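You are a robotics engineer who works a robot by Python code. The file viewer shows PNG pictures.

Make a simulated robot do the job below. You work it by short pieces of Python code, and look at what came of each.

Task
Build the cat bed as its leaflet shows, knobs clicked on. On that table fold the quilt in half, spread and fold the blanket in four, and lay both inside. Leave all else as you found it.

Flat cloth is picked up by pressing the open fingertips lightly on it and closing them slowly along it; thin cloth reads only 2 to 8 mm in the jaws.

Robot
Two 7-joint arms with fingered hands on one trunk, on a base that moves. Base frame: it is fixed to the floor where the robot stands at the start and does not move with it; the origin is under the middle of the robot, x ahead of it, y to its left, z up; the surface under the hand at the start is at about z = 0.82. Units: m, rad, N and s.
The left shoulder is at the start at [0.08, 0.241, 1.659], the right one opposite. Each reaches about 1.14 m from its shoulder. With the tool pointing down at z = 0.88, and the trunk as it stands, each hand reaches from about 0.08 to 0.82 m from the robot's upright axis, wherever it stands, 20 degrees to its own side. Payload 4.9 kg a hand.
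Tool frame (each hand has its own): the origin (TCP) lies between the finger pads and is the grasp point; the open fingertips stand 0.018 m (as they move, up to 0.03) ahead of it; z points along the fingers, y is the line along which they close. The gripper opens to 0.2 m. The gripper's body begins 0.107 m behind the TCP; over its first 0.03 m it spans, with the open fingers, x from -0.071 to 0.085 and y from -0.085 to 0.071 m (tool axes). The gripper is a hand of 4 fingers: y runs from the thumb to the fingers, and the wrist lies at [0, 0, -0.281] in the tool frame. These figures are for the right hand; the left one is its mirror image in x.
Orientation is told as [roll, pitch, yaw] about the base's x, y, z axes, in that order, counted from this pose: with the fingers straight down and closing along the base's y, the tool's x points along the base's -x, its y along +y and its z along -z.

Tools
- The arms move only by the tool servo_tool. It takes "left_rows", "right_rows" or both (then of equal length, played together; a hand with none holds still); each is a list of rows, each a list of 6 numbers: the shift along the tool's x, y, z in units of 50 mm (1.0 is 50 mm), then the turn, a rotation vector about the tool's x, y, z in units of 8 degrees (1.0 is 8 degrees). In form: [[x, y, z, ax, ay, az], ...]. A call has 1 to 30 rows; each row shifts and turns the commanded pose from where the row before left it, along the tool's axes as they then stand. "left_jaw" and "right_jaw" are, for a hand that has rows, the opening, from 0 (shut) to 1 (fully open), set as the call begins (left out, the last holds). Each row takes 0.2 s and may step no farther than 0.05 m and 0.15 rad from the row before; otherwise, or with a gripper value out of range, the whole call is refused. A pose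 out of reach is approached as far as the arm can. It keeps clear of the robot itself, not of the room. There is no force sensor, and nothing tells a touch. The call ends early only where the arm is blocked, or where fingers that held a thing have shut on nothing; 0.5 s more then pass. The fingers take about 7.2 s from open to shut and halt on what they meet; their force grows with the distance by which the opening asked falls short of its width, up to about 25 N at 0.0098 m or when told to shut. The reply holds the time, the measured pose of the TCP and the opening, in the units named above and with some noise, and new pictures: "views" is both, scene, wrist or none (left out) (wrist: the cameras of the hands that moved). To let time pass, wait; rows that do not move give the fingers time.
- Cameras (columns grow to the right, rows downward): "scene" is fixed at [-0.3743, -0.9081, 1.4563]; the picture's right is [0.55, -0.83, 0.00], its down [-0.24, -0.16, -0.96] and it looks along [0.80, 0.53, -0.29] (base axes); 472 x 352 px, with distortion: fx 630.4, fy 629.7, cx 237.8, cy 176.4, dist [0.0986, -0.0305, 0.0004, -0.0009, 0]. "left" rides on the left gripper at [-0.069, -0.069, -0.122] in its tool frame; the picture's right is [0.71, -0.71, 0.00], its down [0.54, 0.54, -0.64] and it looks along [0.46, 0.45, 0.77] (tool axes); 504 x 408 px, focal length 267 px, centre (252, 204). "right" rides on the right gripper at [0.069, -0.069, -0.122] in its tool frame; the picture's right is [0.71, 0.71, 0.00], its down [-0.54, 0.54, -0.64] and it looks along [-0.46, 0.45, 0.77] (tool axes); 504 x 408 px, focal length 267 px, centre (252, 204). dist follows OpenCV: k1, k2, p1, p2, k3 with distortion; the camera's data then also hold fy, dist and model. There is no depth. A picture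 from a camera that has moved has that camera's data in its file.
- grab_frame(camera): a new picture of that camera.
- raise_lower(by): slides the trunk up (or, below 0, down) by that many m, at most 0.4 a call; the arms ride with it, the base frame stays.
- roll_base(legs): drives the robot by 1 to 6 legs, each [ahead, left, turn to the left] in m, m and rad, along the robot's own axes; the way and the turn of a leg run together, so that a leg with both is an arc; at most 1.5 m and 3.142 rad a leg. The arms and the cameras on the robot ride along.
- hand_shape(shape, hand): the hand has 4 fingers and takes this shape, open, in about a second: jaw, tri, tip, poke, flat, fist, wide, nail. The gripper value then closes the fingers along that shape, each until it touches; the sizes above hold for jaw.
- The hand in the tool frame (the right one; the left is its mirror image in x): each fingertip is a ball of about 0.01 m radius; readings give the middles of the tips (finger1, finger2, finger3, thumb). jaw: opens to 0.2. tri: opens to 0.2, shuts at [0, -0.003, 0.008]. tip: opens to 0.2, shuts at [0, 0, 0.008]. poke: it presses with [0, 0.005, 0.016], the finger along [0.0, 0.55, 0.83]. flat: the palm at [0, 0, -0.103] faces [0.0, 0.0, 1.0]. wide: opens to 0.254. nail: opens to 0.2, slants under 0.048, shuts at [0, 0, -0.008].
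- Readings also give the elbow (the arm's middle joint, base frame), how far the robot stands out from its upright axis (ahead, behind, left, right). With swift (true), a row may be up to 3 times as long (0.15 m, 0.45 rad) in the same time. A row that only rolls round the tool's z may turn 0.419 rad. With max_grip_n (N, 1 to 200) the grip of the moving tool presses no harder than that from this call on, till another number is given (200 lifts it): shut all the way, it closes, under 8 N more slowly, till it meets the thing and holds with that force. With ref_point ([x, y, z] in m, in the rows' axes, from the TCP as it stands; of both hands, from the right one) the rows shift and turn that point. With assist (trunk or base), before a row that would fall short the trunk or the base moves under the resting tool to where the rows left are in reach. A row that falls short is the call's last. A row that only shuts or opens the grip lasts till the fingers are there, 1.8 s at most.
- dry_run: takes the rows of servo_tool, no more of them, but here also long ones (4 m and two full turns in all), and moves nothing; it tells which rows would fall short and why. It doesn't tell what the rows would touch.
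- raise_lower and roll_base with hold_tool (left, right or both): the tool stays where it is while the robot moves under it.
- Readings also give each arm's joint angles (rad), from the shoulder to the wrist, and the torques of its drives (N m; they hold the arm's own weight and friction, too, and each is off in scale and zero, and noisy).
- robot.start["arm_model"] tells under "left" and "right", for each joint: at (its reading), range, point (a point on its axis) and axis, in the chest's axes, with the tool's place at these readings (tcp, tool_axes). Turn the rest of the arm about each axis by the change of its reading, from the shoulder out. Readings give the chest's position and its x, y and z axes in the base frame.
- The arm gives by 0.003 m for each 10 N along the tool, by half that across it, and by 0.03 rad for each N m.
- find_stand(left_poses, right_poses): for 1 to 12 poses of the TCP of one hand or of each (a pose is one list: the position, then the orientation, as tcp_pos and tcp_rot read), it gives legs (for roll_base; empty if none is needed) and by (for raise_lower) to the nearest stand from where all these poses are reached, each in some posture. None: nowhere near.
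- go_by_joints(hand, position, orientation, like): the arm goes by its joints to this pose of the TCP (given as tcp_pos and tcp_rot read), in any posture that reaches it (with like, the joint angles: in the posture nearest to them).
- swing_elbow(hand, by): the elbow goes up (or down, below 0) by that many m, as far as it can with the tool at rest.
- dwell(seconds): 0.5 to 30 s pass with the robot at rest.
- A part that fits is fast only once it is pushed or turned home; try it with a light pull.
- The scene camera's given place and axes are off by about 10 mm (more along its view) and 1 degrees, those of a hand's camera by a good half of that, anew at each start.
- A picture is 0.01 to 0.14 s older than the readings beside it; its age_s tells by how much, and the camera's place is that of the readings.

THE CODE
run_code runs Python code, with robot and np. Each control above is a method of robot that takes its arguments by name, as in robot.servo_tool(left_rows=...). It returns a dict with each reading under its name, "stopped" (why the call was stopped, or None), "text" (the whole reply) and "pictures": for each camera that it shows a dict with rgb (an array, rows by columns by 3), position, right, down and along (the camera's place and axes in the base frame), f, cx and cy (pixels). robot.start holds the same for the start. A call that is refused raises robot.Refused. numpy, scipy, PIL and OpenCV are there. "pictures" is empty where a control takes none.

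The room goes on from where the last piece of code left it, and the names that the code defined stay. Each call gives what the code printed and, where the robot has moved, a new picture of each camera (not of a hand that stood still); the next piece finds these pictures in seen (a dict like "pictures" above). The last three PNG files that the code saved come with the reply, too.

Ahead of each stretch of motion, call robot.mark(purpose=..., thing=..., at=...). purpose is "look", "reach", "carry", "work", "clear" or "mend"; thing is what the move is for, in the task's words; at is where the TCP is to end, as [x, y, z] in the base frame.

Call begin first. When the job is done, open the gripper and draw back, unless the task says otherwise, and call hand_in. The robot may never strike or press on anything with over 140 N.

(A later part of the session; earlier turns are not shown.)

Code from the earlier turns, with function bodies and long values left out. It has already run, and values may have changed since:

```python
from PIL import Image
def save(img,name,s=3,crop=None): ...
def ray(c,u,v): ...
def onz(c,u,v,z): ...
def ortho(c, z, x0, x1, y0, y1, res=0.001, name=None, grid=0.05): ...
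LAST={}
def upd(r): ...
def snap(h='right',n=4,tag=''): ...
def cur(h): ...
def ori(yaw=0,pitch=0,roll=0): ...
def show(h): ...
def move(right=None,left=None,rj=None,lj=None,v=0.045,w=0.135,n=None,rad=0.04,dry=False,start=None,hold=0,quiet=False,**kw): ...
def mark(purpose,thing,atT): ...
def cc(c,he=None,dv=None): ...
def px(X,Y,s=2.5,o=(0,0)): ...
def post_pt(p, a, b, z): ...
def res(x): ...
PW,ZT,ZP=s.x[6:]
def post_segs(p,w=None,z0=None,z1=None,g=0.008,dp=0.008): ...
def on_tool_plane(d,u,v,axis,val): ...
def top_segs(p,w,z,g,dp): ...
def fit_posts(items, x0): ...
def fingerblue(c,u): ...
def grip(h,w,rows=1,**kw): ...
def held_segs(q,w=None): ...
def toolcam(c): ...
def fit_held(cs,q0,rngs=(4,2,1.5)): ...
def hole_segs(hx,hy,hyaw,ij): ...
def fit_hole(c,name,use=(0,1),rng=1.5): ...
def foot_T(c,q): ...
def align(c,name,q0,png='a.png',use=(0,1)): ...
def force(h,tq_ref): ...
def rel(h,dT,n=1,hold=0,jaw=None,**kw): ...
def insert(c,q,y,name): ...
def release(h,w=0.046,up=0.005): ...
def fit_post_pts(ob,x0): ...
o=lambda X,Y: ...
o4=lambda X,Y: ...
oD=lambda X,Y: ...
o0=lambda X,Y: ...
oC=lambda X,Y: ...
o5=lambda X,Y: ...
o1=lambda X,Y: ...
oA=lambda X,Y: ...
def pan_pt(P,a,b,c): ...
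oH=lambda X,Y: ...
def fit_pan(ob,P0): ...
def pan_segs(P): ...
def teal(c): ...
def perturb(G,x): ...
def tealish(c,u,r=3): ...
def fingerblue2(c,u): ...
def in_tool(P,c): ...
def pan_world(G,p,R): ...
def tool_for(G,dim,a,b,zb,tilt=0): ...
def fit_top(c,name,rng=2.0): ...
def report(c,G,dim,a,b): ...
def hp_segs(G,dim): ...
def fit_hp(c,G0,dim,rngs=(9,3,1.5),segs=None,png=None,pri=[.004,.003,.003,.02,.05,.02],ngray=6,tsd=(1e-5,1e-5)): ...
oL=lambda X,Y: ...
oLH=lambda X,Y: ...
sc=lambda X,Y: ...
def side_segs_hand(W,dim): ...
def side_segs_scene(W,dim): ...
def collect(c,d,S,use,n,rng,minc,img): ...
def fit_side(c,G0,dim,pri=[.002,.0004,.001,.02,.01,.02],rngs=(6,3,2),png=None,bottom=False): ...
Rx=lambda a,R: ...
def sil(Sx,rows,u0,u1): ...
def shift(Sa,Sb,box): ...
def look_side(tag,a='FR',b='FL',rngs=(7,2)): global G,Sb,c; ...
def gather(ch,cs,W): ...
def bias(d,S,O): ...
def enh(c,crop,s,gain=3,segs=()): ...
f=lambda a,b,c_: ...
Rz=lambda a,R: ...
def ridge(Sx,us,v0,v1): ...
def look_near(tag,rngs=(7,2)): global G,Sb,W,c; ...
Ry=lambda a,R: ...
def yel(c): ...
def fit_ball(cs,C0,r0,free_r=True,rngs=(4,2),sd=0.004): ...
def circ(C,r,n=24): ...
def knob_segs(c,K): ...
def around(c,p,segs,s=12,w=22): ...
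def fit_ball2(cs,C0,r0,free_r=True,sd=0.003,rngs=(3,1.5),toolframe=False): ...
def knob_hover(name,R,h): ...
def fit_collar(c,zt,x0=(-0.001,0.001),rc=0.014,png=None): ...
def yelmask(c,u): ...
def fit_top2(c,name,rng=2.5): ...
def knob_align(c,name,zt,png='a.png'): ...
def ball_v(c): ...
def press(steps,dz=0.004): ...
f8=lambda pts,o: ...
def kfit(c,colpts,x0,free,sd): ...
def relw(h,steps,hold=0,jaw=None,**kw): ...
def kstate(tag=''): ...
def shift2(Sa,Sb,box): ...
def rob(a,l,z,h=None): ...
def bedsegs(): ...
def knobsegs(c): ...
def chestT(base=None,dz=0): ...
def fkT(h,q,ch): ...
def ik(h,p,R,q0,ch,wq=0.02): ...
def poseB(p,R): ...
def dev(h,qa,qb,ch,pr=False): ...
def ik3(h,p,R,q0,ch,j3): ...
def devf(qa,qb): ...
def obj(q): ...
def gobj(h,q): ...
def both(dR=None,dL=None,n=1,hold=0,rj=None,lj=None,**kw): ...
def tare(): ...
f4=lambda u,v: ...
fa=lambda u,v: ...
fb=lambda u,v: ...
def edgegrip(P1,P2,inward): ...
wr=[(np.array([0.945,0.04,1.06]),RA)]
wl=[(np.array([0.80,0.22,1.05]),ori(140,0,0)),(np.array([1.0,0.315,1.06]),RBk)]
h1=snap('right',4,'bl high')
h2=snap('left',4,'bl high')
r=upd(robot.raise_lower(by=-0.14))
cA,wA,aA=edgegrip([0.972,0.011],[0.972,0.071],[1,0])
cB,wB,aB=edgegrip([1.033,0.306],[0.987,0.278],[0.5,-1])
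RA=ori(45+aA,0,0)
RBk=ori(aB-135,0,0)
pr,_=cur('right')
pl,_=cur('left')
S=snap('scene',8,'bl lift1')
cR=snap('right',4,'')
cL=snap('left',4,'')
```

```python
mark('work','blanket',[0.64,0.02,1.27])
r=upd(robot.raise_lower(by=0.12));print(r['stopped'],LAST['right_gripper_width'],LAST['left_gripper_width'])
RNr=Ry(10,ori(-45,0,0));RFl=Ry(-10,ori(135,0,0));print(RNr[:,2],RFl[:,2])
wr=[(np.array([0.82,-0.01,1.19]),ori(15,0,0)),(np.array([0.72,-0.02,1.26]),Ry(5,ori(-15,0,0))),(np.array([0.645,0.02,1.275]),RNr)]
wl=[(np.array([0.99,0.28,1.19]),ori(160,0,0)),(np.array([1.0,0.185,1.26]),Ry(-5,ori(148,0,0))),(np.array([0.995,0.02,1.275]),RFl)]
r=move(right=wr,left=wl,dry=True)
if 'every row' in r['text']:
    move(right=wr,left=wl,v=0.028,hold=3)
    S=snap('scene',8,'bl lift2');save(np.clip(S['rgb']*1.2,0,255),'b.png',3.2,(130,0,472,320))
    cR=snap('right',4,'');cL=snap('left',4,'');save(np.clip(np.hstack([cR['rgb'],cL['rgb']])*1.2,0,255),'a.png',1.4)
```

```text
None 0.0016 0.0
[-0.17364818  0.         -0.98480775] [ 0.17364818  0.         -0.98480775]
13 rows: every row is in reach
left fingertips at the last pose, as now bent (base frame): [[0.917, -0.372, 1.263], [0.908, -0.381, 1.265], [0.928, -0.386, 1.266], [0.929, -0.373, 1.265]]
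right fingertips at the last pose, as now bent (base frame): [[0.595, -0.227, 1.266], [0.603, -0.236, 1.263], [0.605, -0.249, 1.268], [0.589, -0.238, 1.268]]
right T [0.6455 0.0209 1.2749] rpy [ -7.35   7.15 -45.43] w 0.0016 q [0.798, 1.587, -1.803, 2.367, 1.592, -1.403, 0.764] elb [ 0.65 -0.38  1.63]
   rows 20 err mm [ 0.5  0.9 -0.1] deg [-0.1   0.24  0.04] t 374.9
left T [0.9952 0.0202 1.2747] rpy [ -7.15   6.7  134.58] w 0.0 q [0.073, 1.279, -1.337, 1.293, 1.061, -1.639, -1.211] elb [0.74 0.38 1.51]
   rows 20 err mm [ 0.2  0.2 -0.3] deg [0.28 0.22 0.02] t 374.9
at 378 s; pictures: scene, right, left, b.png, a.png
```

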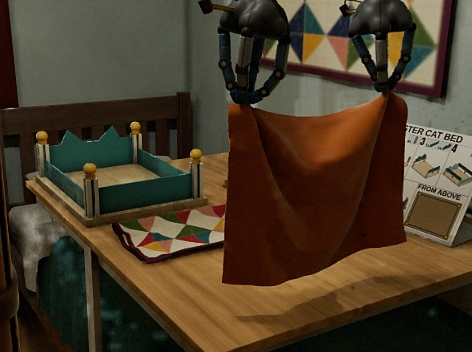

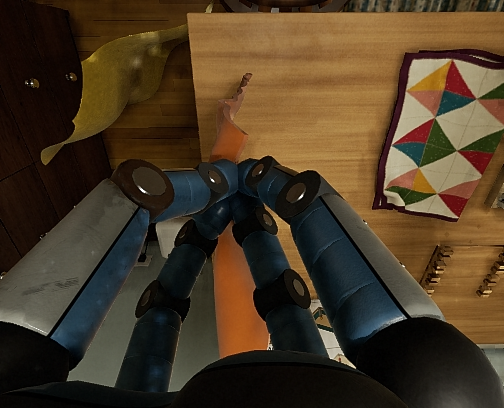

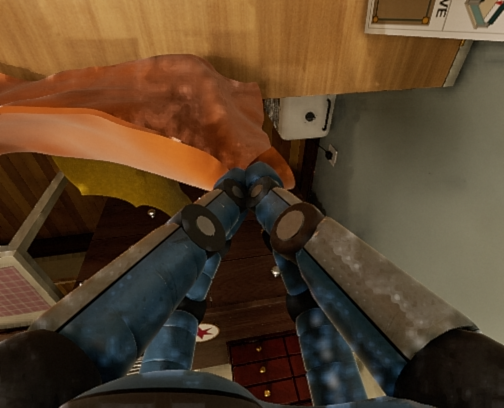

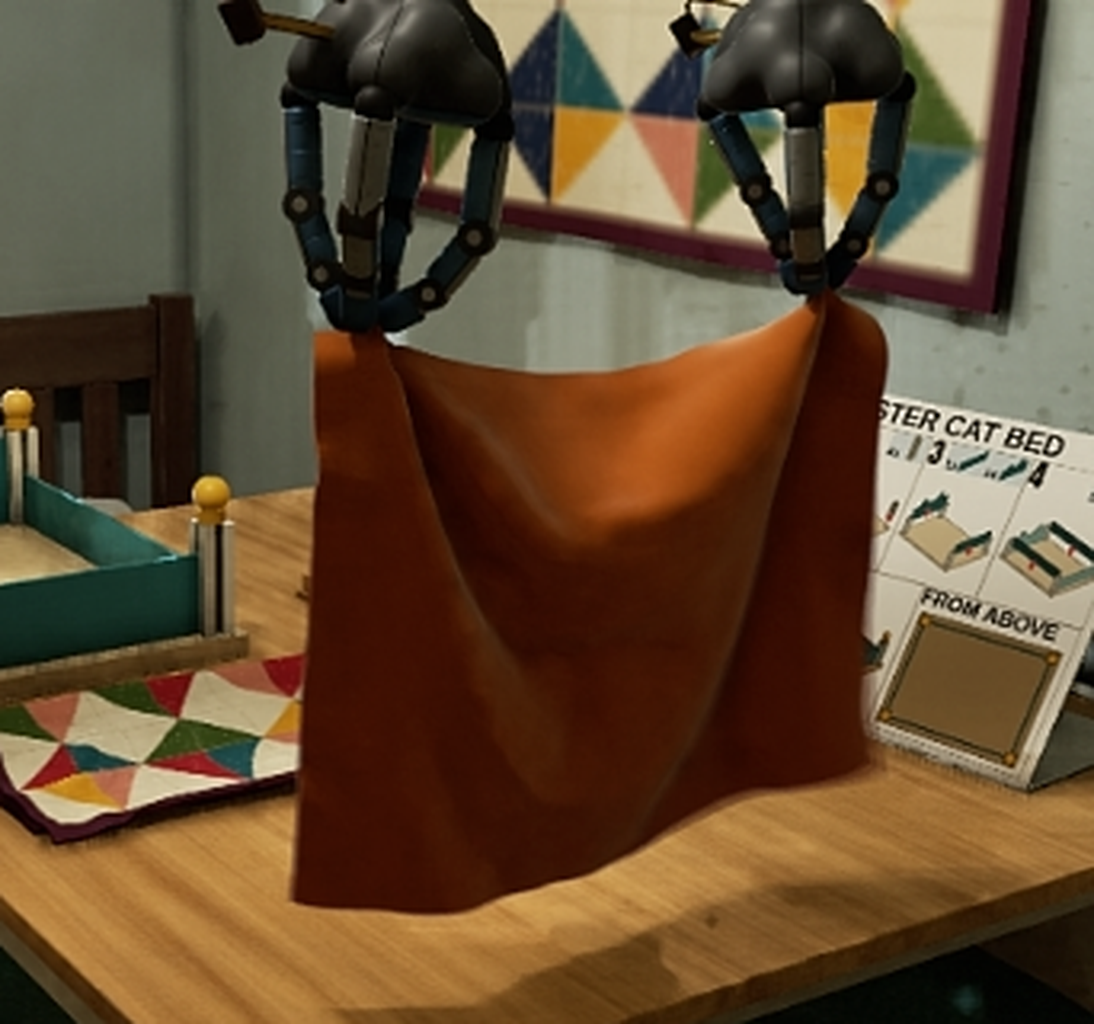

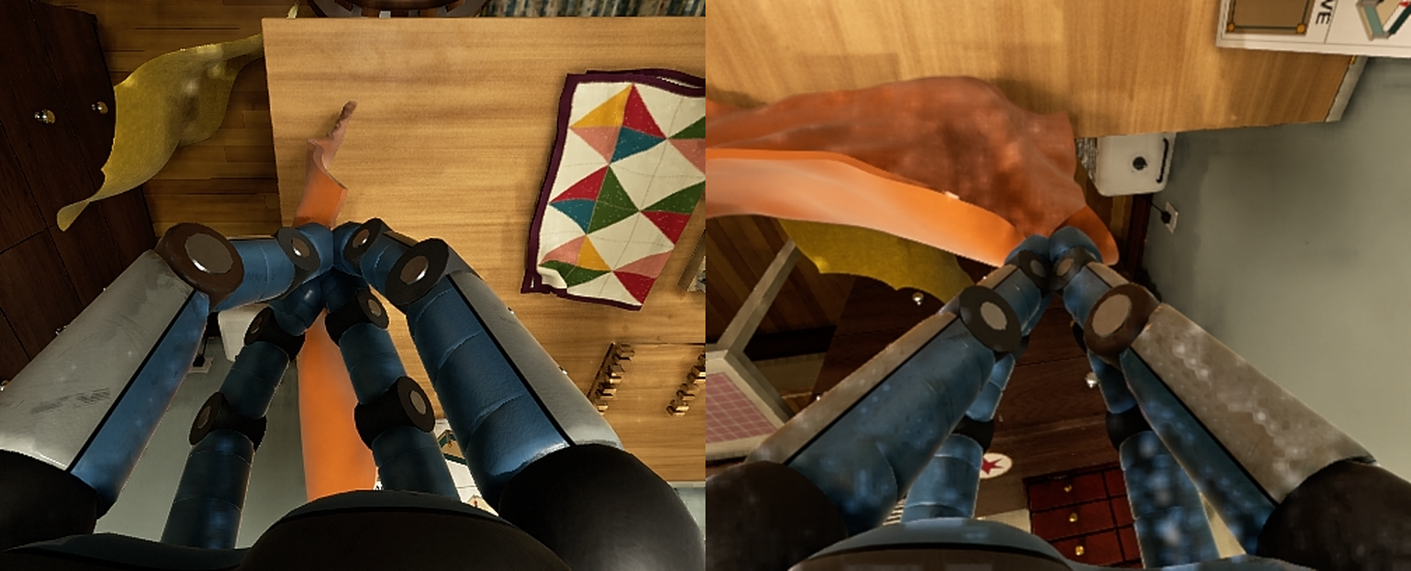

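```python
def ony(c,u,v,y):
    o,d=ray(c,u,v);return o+d*(y-o[1])/d[1]
d=cc(S);f=lambda u,v:(130+u/3.2-.5,v/3.2-.5)
for nm,uv in dict(topN=(315,332),botN=(294,903),botF=(880,765),topF=(887,345),mid=(560,375),botmid=(450,912),pinchN=(372,335),pinchF=(828,295)).items(): print(nm,ony(d,*f(*uv),0.02).round(3))
print('table right edge',onz(cc(cR),263/1.4,18/1.4,ZT).round(3),onz(cc(cR),280/1.4,220/1.4,ZT).round(3))
print('quilt',[onz(cc(cR),u/1.4,v/1.4,ZT+.004).round(3) for u,v in((566,73),(545,180),(521,291))])
```

```text
topN [0.614 0.02  1.259]
botN [0.602 0.02  0.903]
botF [1.108 0.02  0.889]
topF [1.075 0.02  1.209]
mid [0.792 0.02  1.217]
botmid [0.721 0.02  0.866]
pinchN [0.653 0.02  1.254]
pinchF [1.015 0.02  1.249]
table right edge [ 0.514 -0.083  0.821] [ 0.788 -0.087  0.821]
quilt [array([0.574, 0.326, 0.825]), array([0.72 , 0.336, 0.825]), array([0.924, 0.345, 0.825])]
at 378 s; pictures: none, as the robot has not moved
```

```python
XN,XF=0.632,0.997
wr=[(np.array([XN,-0.115,1.275]),RNr)];wl=[(np.array([XF,-0.115,1.275]),RFl)]
r=move(right=wr,left=wl,dry=True)
if 'every row' in r['text']:
    mark('work','blanket',[XN,-0.115,1.2]);move(right=wr,left=wl,v=0.018)
    r=upd(robot.raise_lower(by=-0.085));print(r['stopped'])
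    S=snap('scene',6,'bl lay0');save(np.clip(S['rgb']*1.2,0,255),'b.png',3.2,(130,30,472,350))
    RNv=ori(-45,0,0);RFv=ori(135,0,0)
    W=[(-0.05,1.165,8),(0.05,1.075,6),(0.15,0.975,3),(0.22,0.905,0),(0.255,0.875,0)]
    wr=[(np.array([XN,y,z]),Ry(a,RNv)) for y,z,a in W];wl=[(np.array([XF,y,z]),Ry(-a,RFv)) for y,z,a in W]
    r=move(right=wr+[(np.array([XN,0.29,0.842]),RNv)],left=wl+[(np.array([XF,0.29,0.842]),RFv)],dry=True)
```

```text
5 rows: every row is in reach
left fingertips at the last pose, as now bent (base frame): [[0.865, -0.497, 1.264], [0.856, -0.508, 1.266], [0.876, -0.511, 1.267], [0.878, -0.498, 1.266]]
right fingertips at the last pose, as now bent (base frame): [[0.529, -0.345, 1.266], [0.538, -0.355, 1.263], [0.54, -0.368, 1.268], [0.524, -0.357, 1.269]]
right T [ 0.6312 -0.1153  1.275 ] rpy [ -7.08   6.84 -45.44] w 0.0016 q [1.161, 1.642, -1.847, 2.445, 1.566, -1.393, 0.478] elb [ 0.52 -0.48  1.65]
   rows 10 err mm [-0.8 -0.3 -0. ] deg [-0.13 -0.17 -0.  ] t 383.3
left T [ 0.9972 -0.1143  1.2751] rpy [ -7.22   6.87 134.63] w 0.0 q [-0.26, 1.351, -1.311, 0.885, 1.077, -1.548, -1.251] elb [0.72 0.24 1.54]
   rows 10 err mm [0.2 0.7 0.1] deg [0.21 0.05 0.08] t 383.3
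None
14 rows: every row is in reach
left fingertips at the last pose, as now bent (base frame): [[1.023, -0.127, 0.829], [1.016, -0.138, 0.832], [1.035, -0.141, 0.829], [1.037, -0.128, 0.829]]
right fingertips at the last pose, as now bent (base frame): [[0.693, 0.026, 0.833], [0.702, 0.015, 0.832], [0.703, 0.003, 0.838], [0.687, 0.014, 0.836]]
at 387 s; pictures: scene, right, left, b.png
```

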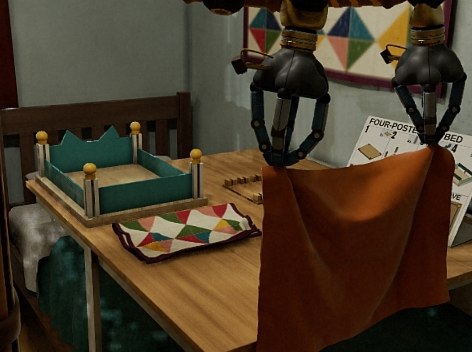

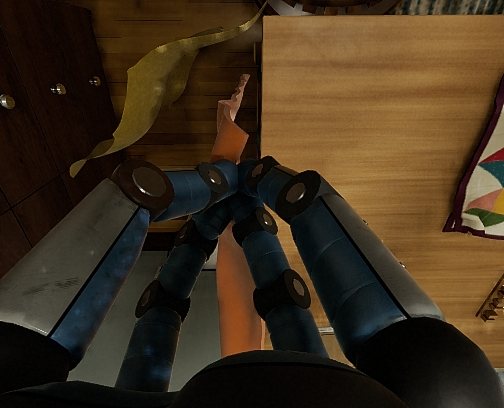

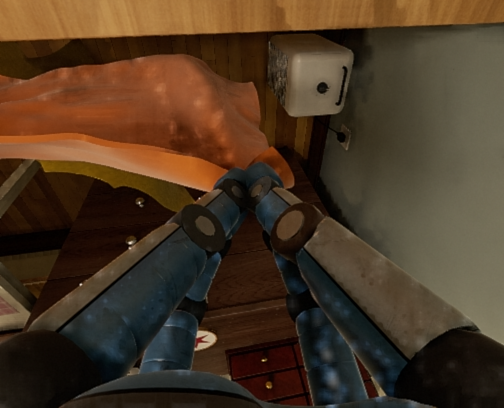

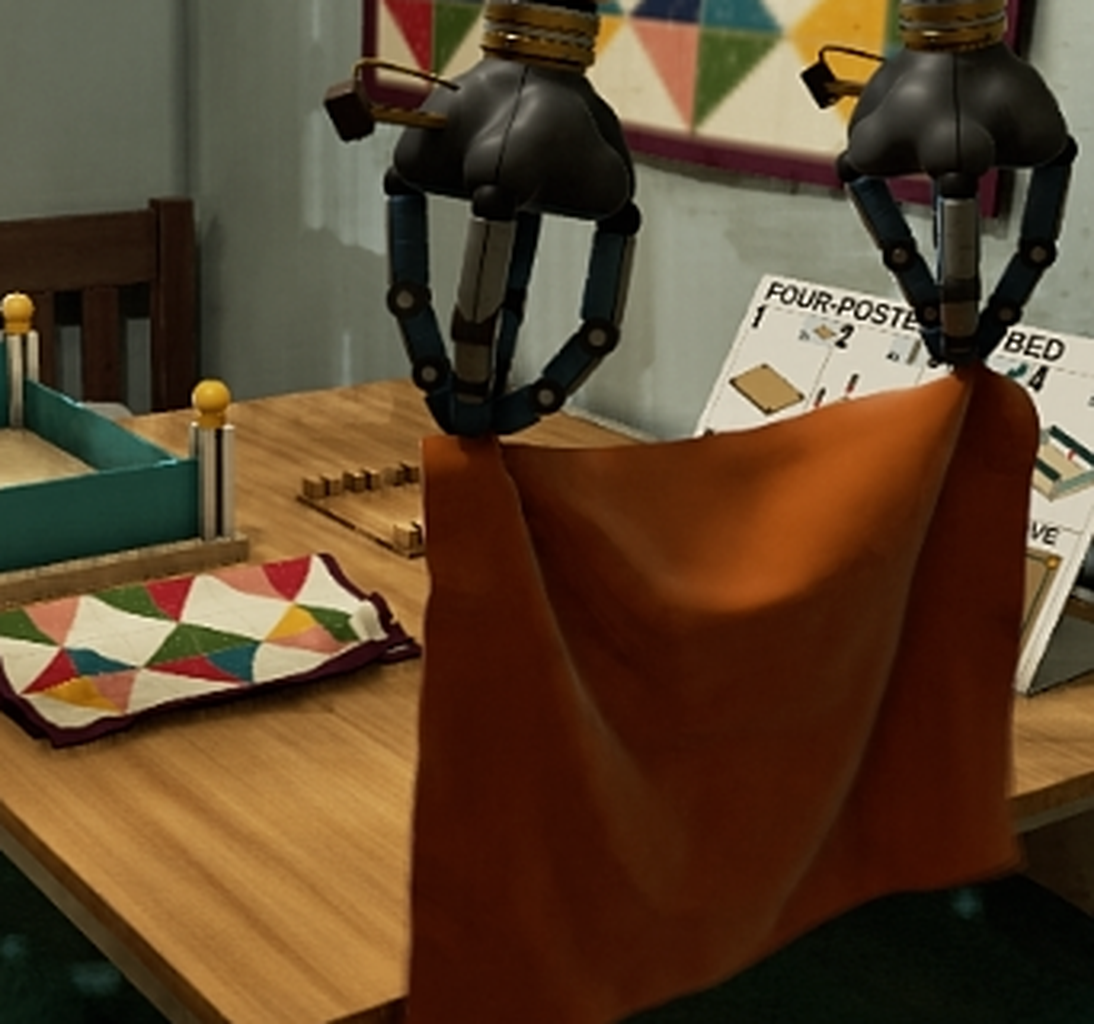

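```python
XN,XF=0.625,1.004
wr=[(np.array([XN,y,z]),Ry(a,RNv)) for y,z,a in W[:-1]]+[(np.array([XN,0.262,0.888]),RNv)];wl=[(np.array([XF,y,z]),Ry(-a,RFv)) for y,z,a in W[:-1]]+[(np.array([XF,0.262,0.888]),RFv)]
mark('work','blanket',wr[-1][0]);move(right=wr,left=wl,v=0.025)
S=snap('scene',6,'bl lay1');save(np.clip(S['rgb']*1.2,0,255),'b.png',4.4,(130,150,430,350))
cR=snap('right',4,'');cL=snap('left',4,'');save(np.clip(np.hstack([cR['rgb'],cL['rgb']])*1.2,0,255),'a.png',1.4)
```

```text
right T [0.6264 0.2627 0.8885] rpy [  0.19   0.09 -45.  ] w 0.0016 q [0.19, 1.042, -2.042, 1.791, 0.922, -1.292, 1.04] elb [ 0.69 -0.13  1.3 ]
   rows 22 err mm [1.4 0.7 0.5] deg [ 0.2  -0.07 -0.  ] t 392.7
left T [1.0052 0.2599 0.8855] rpy [  0.16   0.5  135.1 ] w 0.0 q [0.353, 0.974, -1.499, 0.977, 1.026, -1.292, -1.676] elb [0.67 0.48 1.29]
   rows 22 err mm [ 1.2 -2.1 -2.5] deg [-0.47 -0.24  0.1 ] t 392.7
at 396 s; pictures: scene, right, left, b.png, a.png
```

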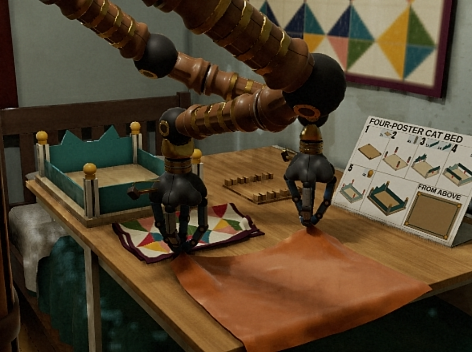

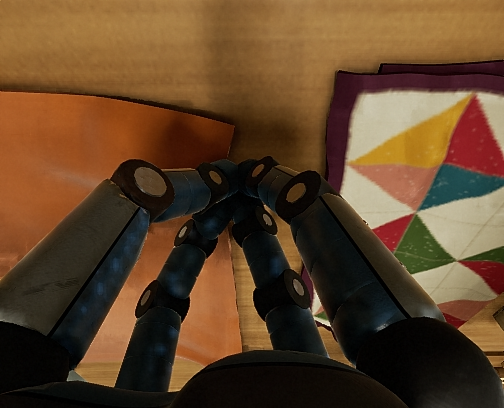

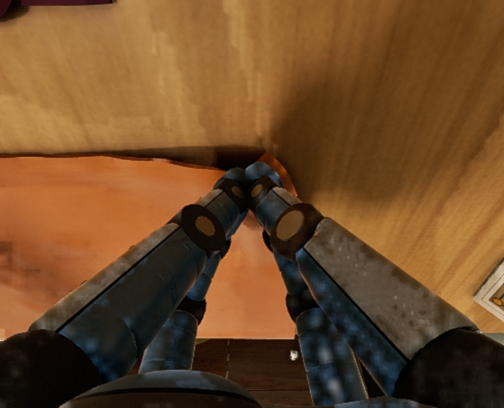

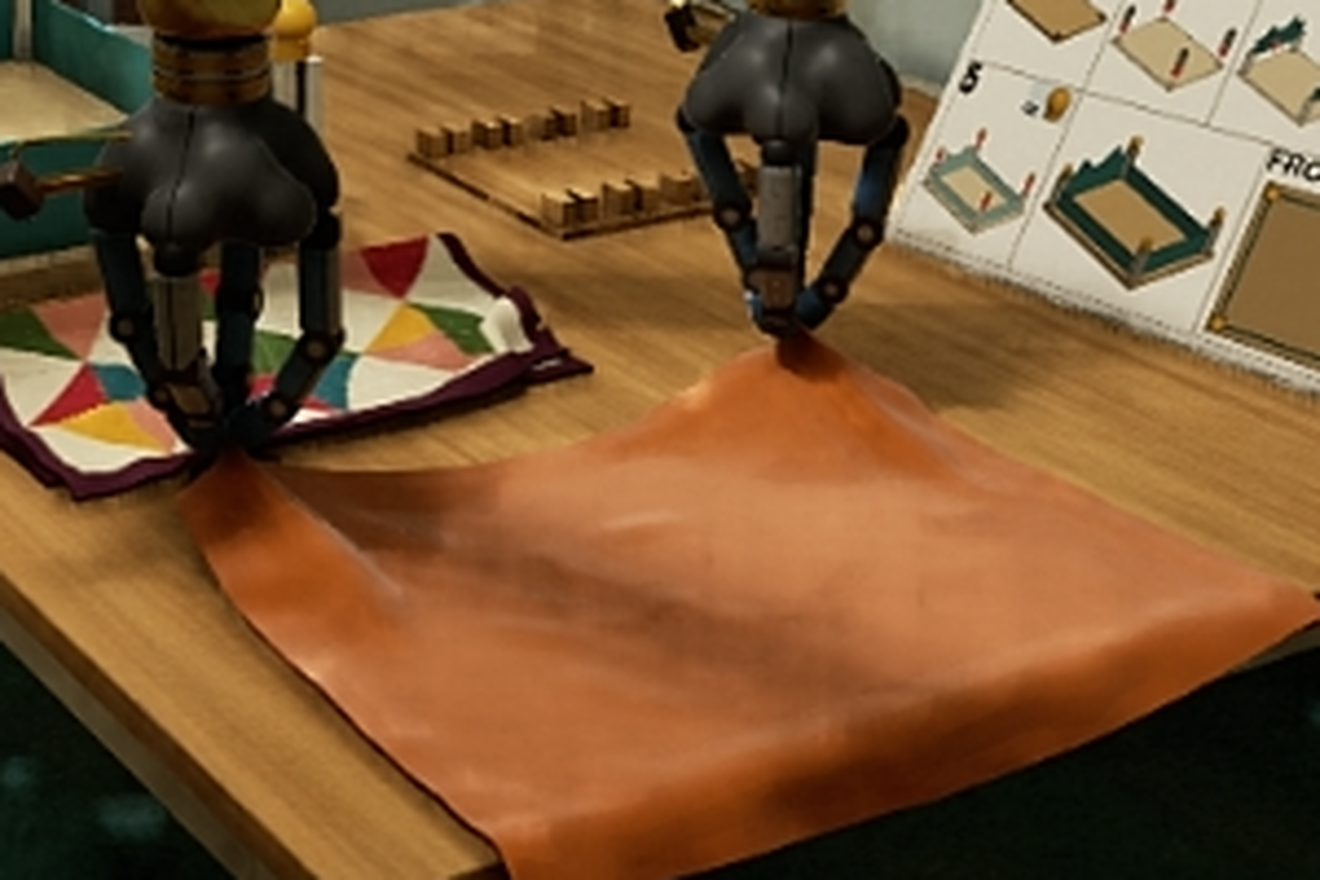

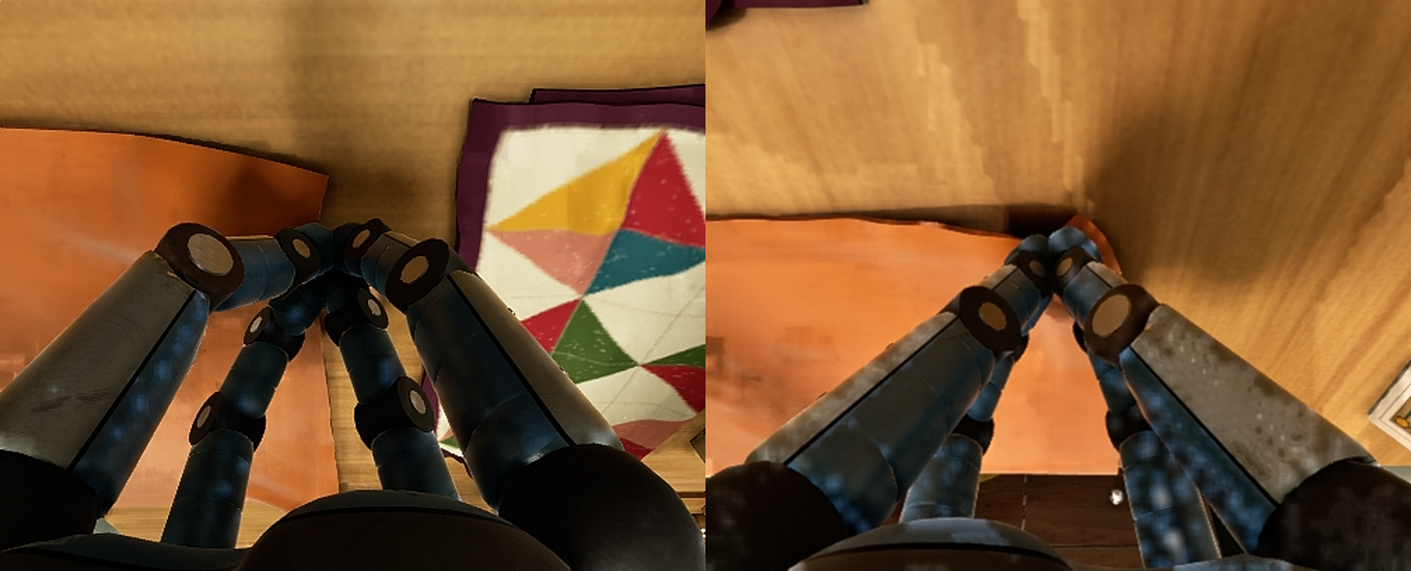

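```python
XN,XF=0.612,1.025
mark('work','blanket',[XN,0.308,0.857])
move(right=[(np.array([XN,0.308,0.857]),RNv)],left=[(np.array([XF,0.308,0.858]),RFv)],v=0.015)
S0=snap('scene',4,'bl lay2')
mark('clear','blanket',[0.66,0.27,0.98])
both([0,0,0.002],[0,0,0.002],2,hold=4,rj=0.05,lj=0.05)
move(right=[(np.array([XN,0.305,0.90]),RNv),(np.array([0.65,0.20,0.98]),RNv)],left=[(np.array([XF,0.308,0.90]),RFv),(np.array([0.97,0.33,0.98]),RFv)],v=0.035,rad=0.02,rj=0.065,lj=0.065)
S=snap('scene',8,'bl spread');save(np.clip(np.vstack([S0['rgb'][215:350,130:440],S['rgb'][215:350,130:440]])*1.2,0,255),'b.png',4.2)
cR=snap('right',4,'bl spread');cL=snap('left',4,'bl spread')
Image.fromarray(np.hstack([ortho(cc(c_),ZT+.003,0.5,1.16,-0.12,0.38,0.001,None,0.05) for c_ in(S,cR,cL)])).save('a.png')
```

```text
right T [0.6132 0.3081 0.8569] rpy [  0.26  -0.12 -44.9 ] w 0.0012 q [0.061, 0.984, -2.0, 1.656, 0.908, -1.269, 1.045] elb [ 0.67 -0.08  1.28]
   rows 5 err mm [ 1.2  0.1 -0.1] deg [ 0.09 -0.27  0.1 ] t 397.5
left T [1.0244 0.3086 0.8576] rpy [  0.19  -0.27 134.55] w 0.0 q [0.326, 0.97, -1.468, 0.801, 1.056, -1.234, -1.831] elb [0.67 0.47 1.29]
   rows 5 err mm [-0.6  0.6 -0.4] deg [ 0.06  0.32 -0.45] t 397.5
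right [0.6116 0.3086 0.8588] w 0.0491 F [ 8.2 -1.6 -1.5] tipz [0.0079 0.0085 0.0078 0.0085]
left [1.0251 0.3083 0.8602] w 0.0507 F [-3.1 -1.7  0.6] tipz [0.0079 0.0093 0.0082 0.0071]
right T [0.6498 0.1997 0.9807] rpy [ -0.23   0.07 -44.97] w 0.0644 q [0.358, 1.189, -2.014, 2.023, 1.025, -1.375, 1.023] elb [ 0.7  -0.2   1.36]
   rows 7 err mm [-0.2 -0.3  0.7] deg [-0.11  0.21  0.03] t 401.7
left T [0.9701 0.3297 0.98  ] rpy [ -0.01  -0.05 135.11] w 0.0655 q [0.63, 1.023, -1.536, 1.374, 1.023, -1.496, -1.6] elb [0.64 0.58 1.31]
   rows 7 err mm [ 0.1 -0.3  0. ] deg [0.04 0.03 0.11] t 401.7
at 402 s; pictures: scene, right, left, b.png, a.png
```

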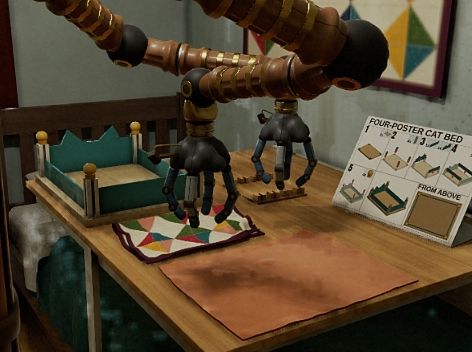

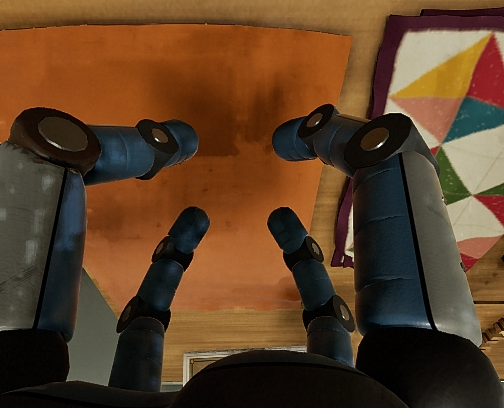

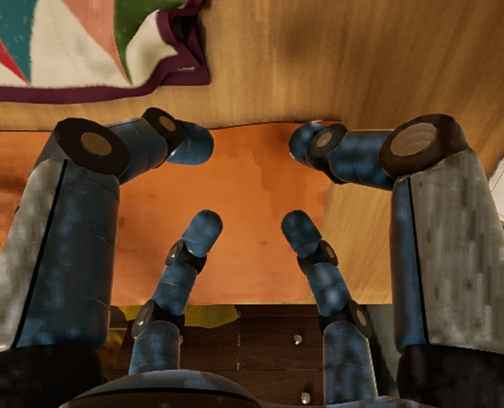

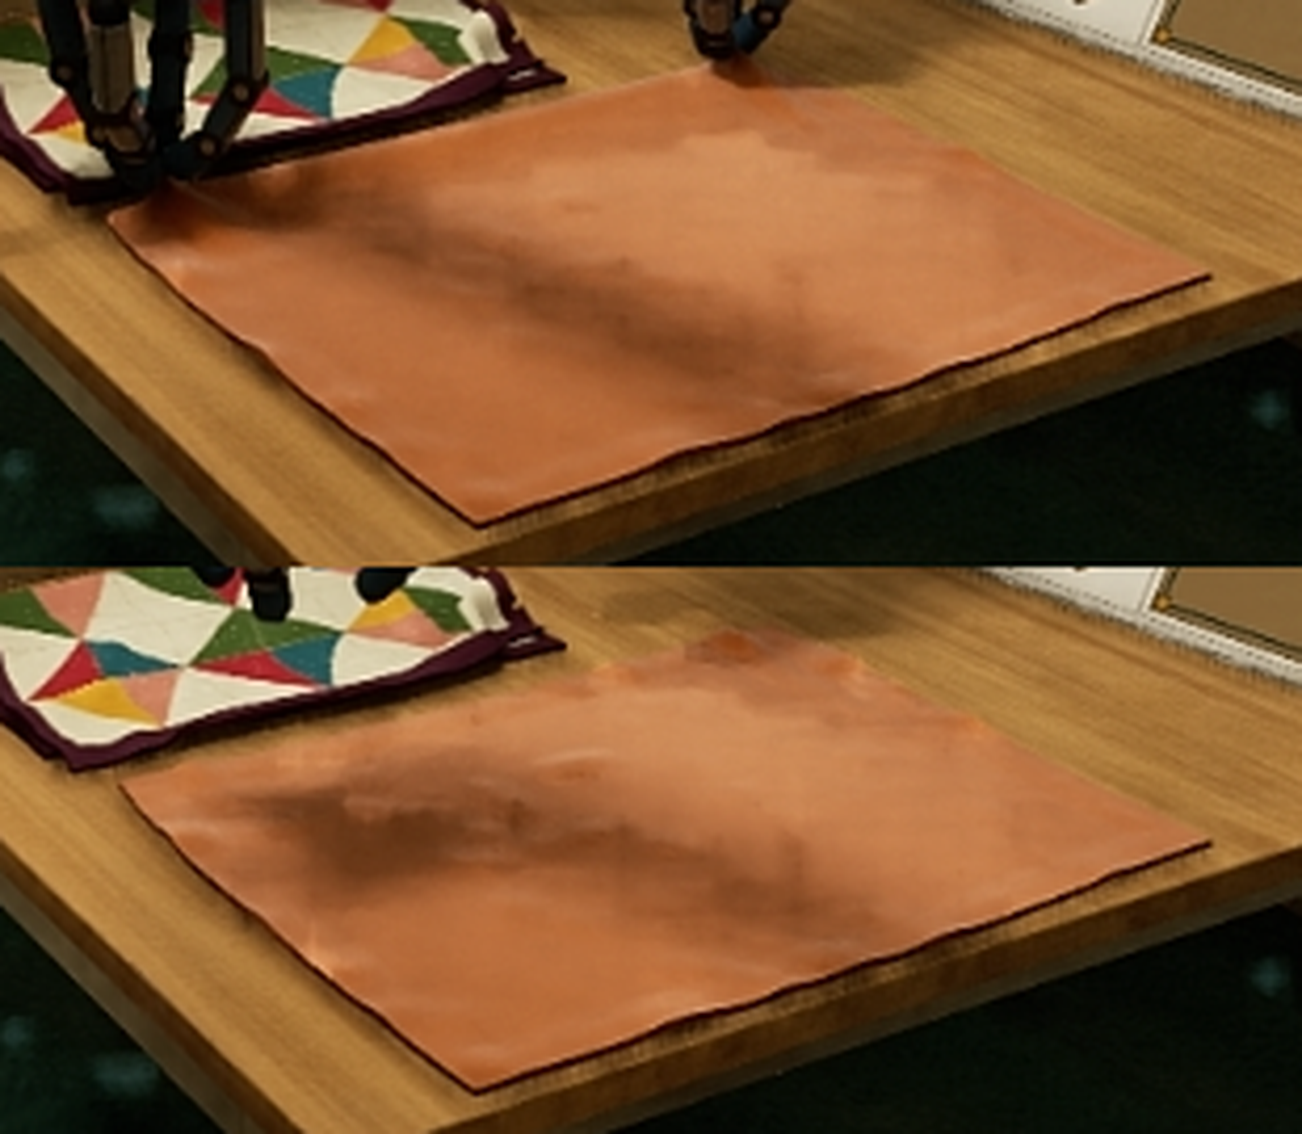

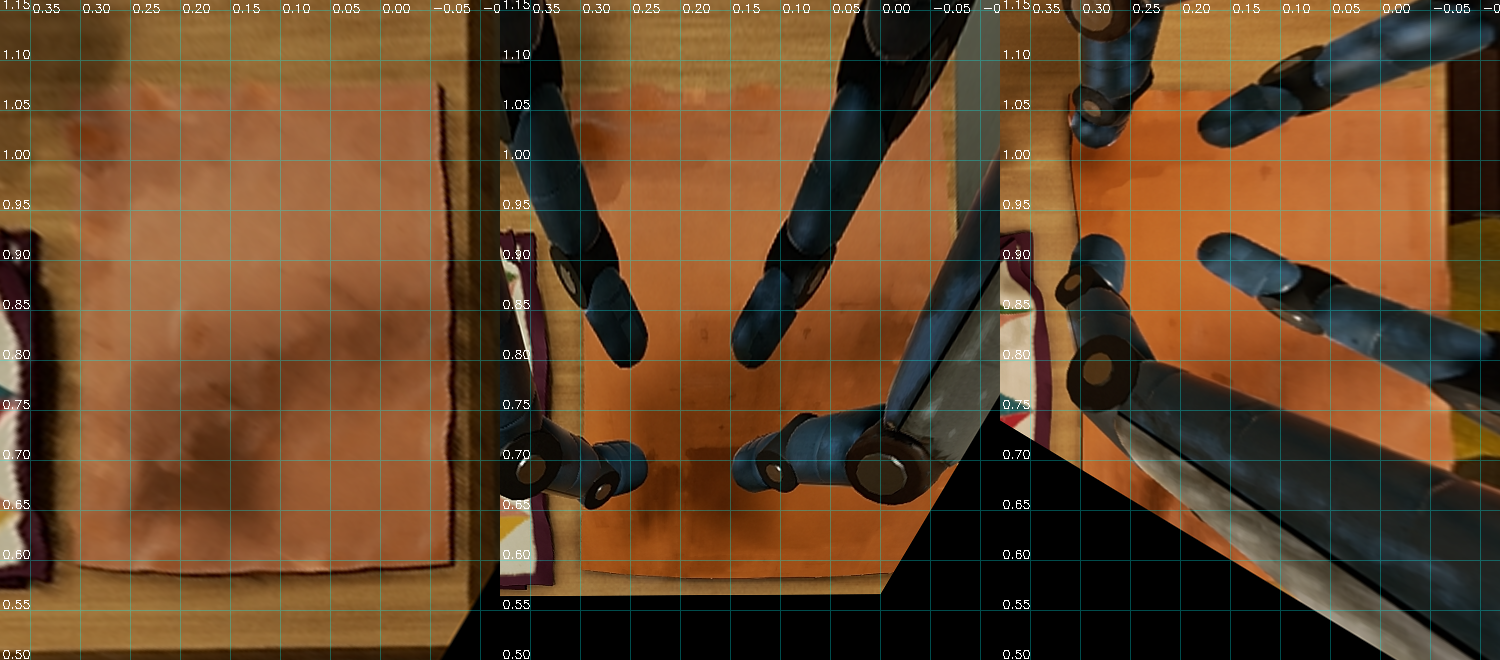

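```python
SB=S
cF,wF,_=edgegrip([0.807,-0.038],[0.862,-0.037],[0,1]);cN,wN,_=edgegrip([0.8035,0.267],[0.8585,0.267],[0,-1]);print(cF,cN,wF)
mark('reach','blanket',np.r_[cF,0.841])
move(right=[(np.r_[cF+[-0.02,0.03],0.96],RNv),(np.r_[cF,0.90],RNv)],left=[(np.r_[cN+[0.02,0],0.96],RFv),(np.r_[cN,0.90],RFv)],rj=wF,lj=wN,v=0.04)
cR=snap('right',4,'');cL=snap('left',4,'');S=snap('scene',6,'')
Image.fromarray(np.hstack([ortho(cc(cR),ZT+.002,0.70,1.12,-0.12,0.2,0.0006,None,0.02),ortho(cc(cL),ZT+.002,0.70,1.12,0.05,0.40,0.0006,None,0.02)])).save('a.png')
save(np.hstack([cR['rgb'],cL['rgb']]),'b.png',1.4)
```

```text
[ 0.835 -0.065] [0.831  0.2945] 0.057794601355106806
right T [ 0.8351 -0.0663  0.9004] rpy [  0.26  -0.04 -44.98] w 0.0585 q [0.778, 1.285, -2.15, 1.682, 1.164, -1.052, 0.314] elb [ 0.63 -0.36  1.4 ]
   rows 11 err mm [ 0.1 -1.3  0.4] deg [ 0.16 -0.21  0.02] t 405.0
left T [0.8316 0.2946 0.8995] rpy [ -0.01  -0.18 135.1 ] w 0.0569 q [0.826, 0.85, -1.768, 1.66, 0.829, -1.484, -1.412] elb [0.56 0.61 1.24]
   rows 11 err mm [ 0.6  0.1 -0.5] deg [0.14 0.12 0.1 ] t 405.0
at 405 s; pictures: scene, right, left, a.png, b.png
```

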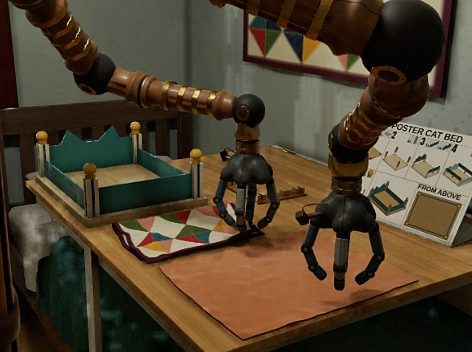

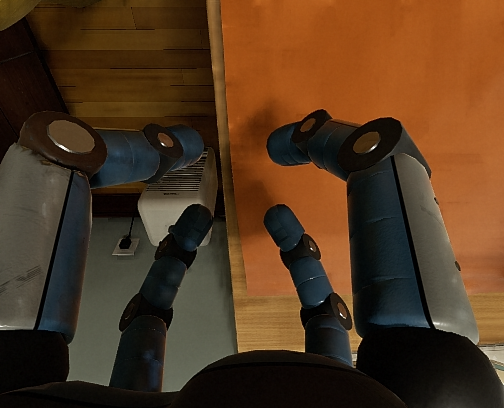

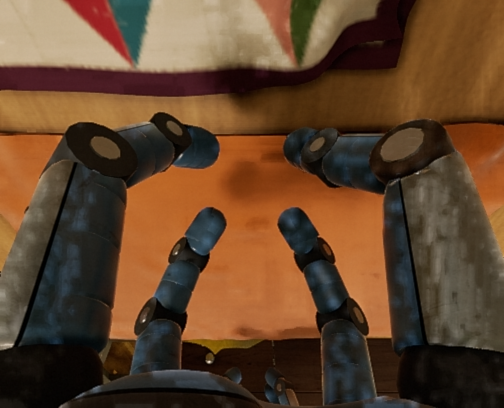

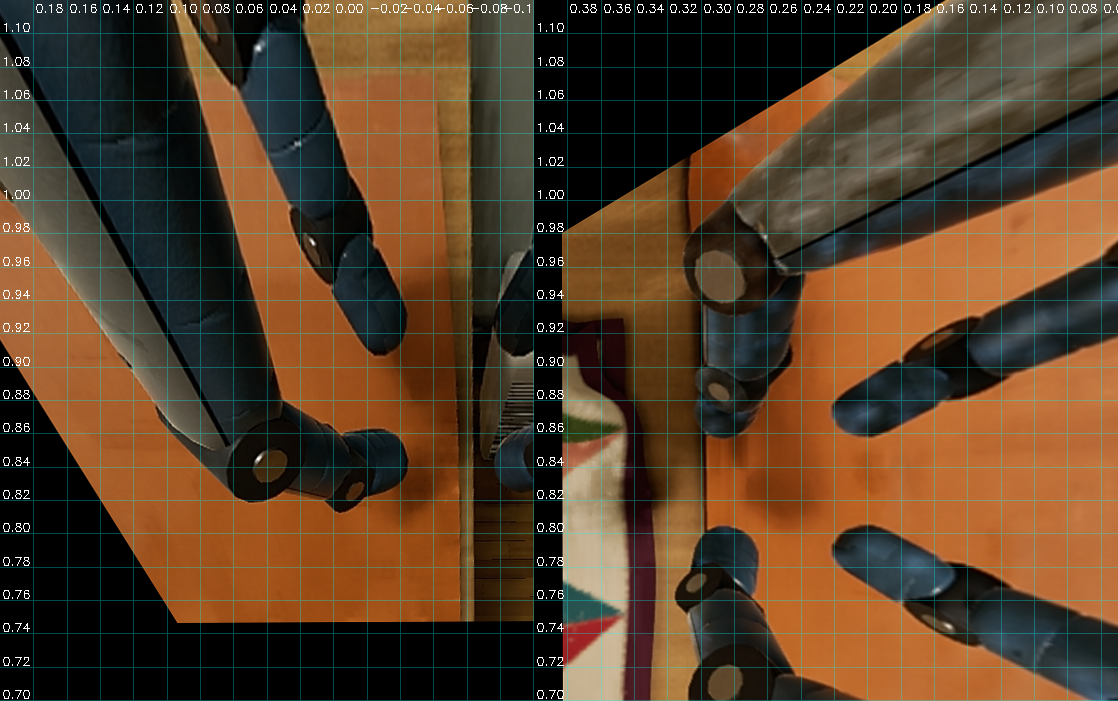

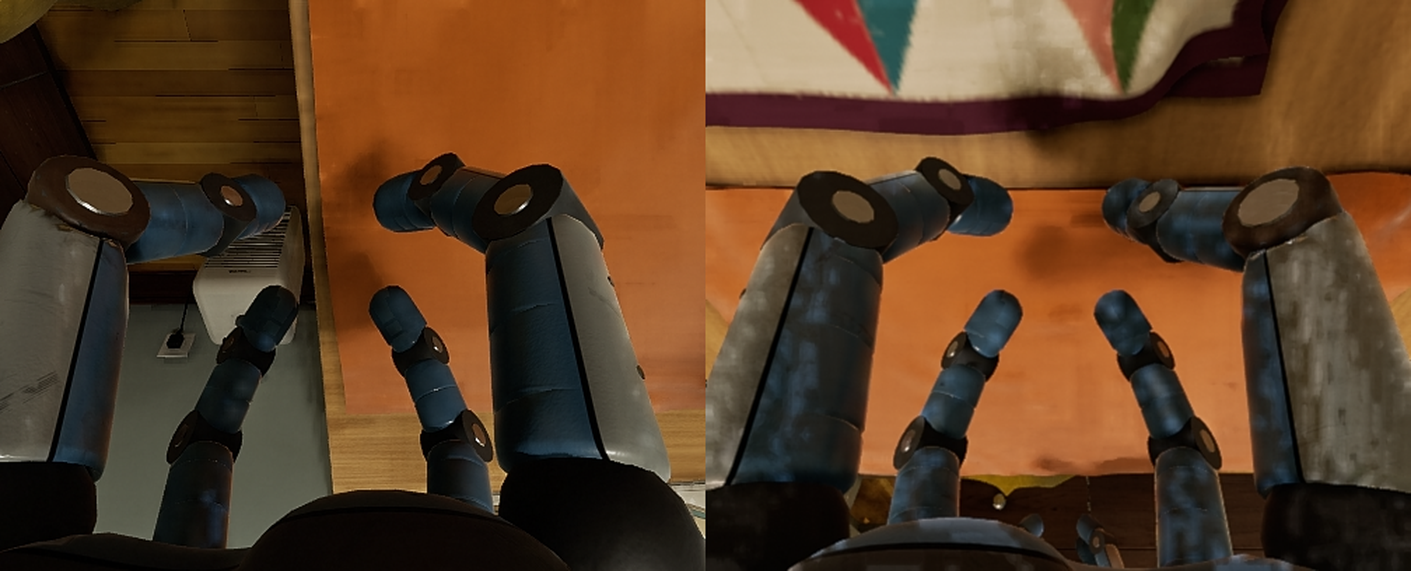

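```python
cF=np.array([0.8338,-0.0705]);cN=np.array([0.8305,0.290])
move(right=[(np.r_[cF,0.848],RNv)],left=[(np.r_[cN,0.848],RFv)],v=0.025);tare()
both([0,0,0.8392-cur('right')[0][2]],[0,0,0.8392-cur('left')[0][2]],3)
mark('work','blanket',np.r_[cF+[0,0.017],0.95])
both([0,0.017,0],[0,-0.017,0],9,hold=3,rj=0,lj=0);print(LAST['right_fingertips'],LAST['left_fingertips'])
pr,_=cur('right');pl,_=cur('left')
move(right=[(pr+[0,0,0.10],RNv)],left=[(pl+[0,0,0.10],RFv)],v=0.025)
S=snap('scene',6,'bl f1a');save(np.clip(S['rgb']*1.2,0,255),'b.png',4.4,(130,130,430,350))
cR=snap('right',4,'');cL=snap('left',4,'');save(np.clip(np.hstack([cR['rgb'],cL['rgb']])*1.2,0,255),'a.png',1.4)
```

```text
right T [ 0.8338 -0.0705  0.8487] rpy [ -0.34   0.02 -45.02] w 0.0585 q [0.747, 1.216, -2.19, 1.571, 1.143, -1.0, 0.281] elb [ 0.63 -0.34  1.37]
   rows 4 err mm [-0.   0.   0.7] deg [-0.23  0.25 -0.02] t 406.9
left T [0.83   0.2896 0.8481] rpy [ -0.04   0.21 135.08] w 0.0569 q [0.803, 0.81, -1.805, 1.557, 0.794, -1.386, -1.435] elb [0.56 0.59 1.23]
   rows 4 err mm [-0.5 -0.4  0.1] deg [-0.13 -0.18  0.08] t 406.9
right [ 0.834  -0.069   0.8413] w 0.0589 F [-0.6  0.7  8.8] tipz [0.0078 0.0078 0.0082 0.0077]
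left [0.8301 0.2892 0.841 ] w 0.0573 F [-2.2  0.7  8.2] tipz [0.008  0.0086 0.0081 0.0075]
right [ 0.8356 -0.0535  0.8425] w 0.0062 F [ 1.9 -0.3  7.9] tipz [0.0084 0.0069 0.0089 0.0076]
left [0.8306 0.2732 0.8417] w 0.0051 F [-1.3  2.2  9.9] tipz [0.0091 0.0079 0.0072 0.0083]
[[0.0155, -0.0006, 0.0084], [-0.0011, 0.015, 0.0069], [-0.0129, -0.0023, 0.0089], [-0.0001, -0.0105, 0.0076]] [[-0.0133, -0.001, 0.0091], [0.0001, 0.0139, 0.0079], [0.0164, 0.001, 0.0072], [0.0002, -0.0098, 0.0083]]
right T [ 0.8337 -0.0532  0.9386] rpy [ -0.18   0.01 -45.02] w 0.0062 q [0.77, 1.332, -2.115, 1.751, 1.197, -1.103, 0.353] elb [ 0.64 -0.36  1.42]
   rows 6 err mm [-2.   0.4 -3.9] deg [-0.12  0.13 -0.02] t 412.4
left T [0.8304 0.2729 0.9389] rpy [  0.02  -0.12 135.13] w 0.0051 q [0.787, 0.876, -1.726, 1.724, 0.86, -1.55, -1.353] elb [0.58 0.6  1.25]
   rows 6 err mm [-0.2 -0.3 -2.8] deg [0.07 0.1  0.13] t 412.4
at 413 s; pictures: scene, right, left, b.png, a.png
```

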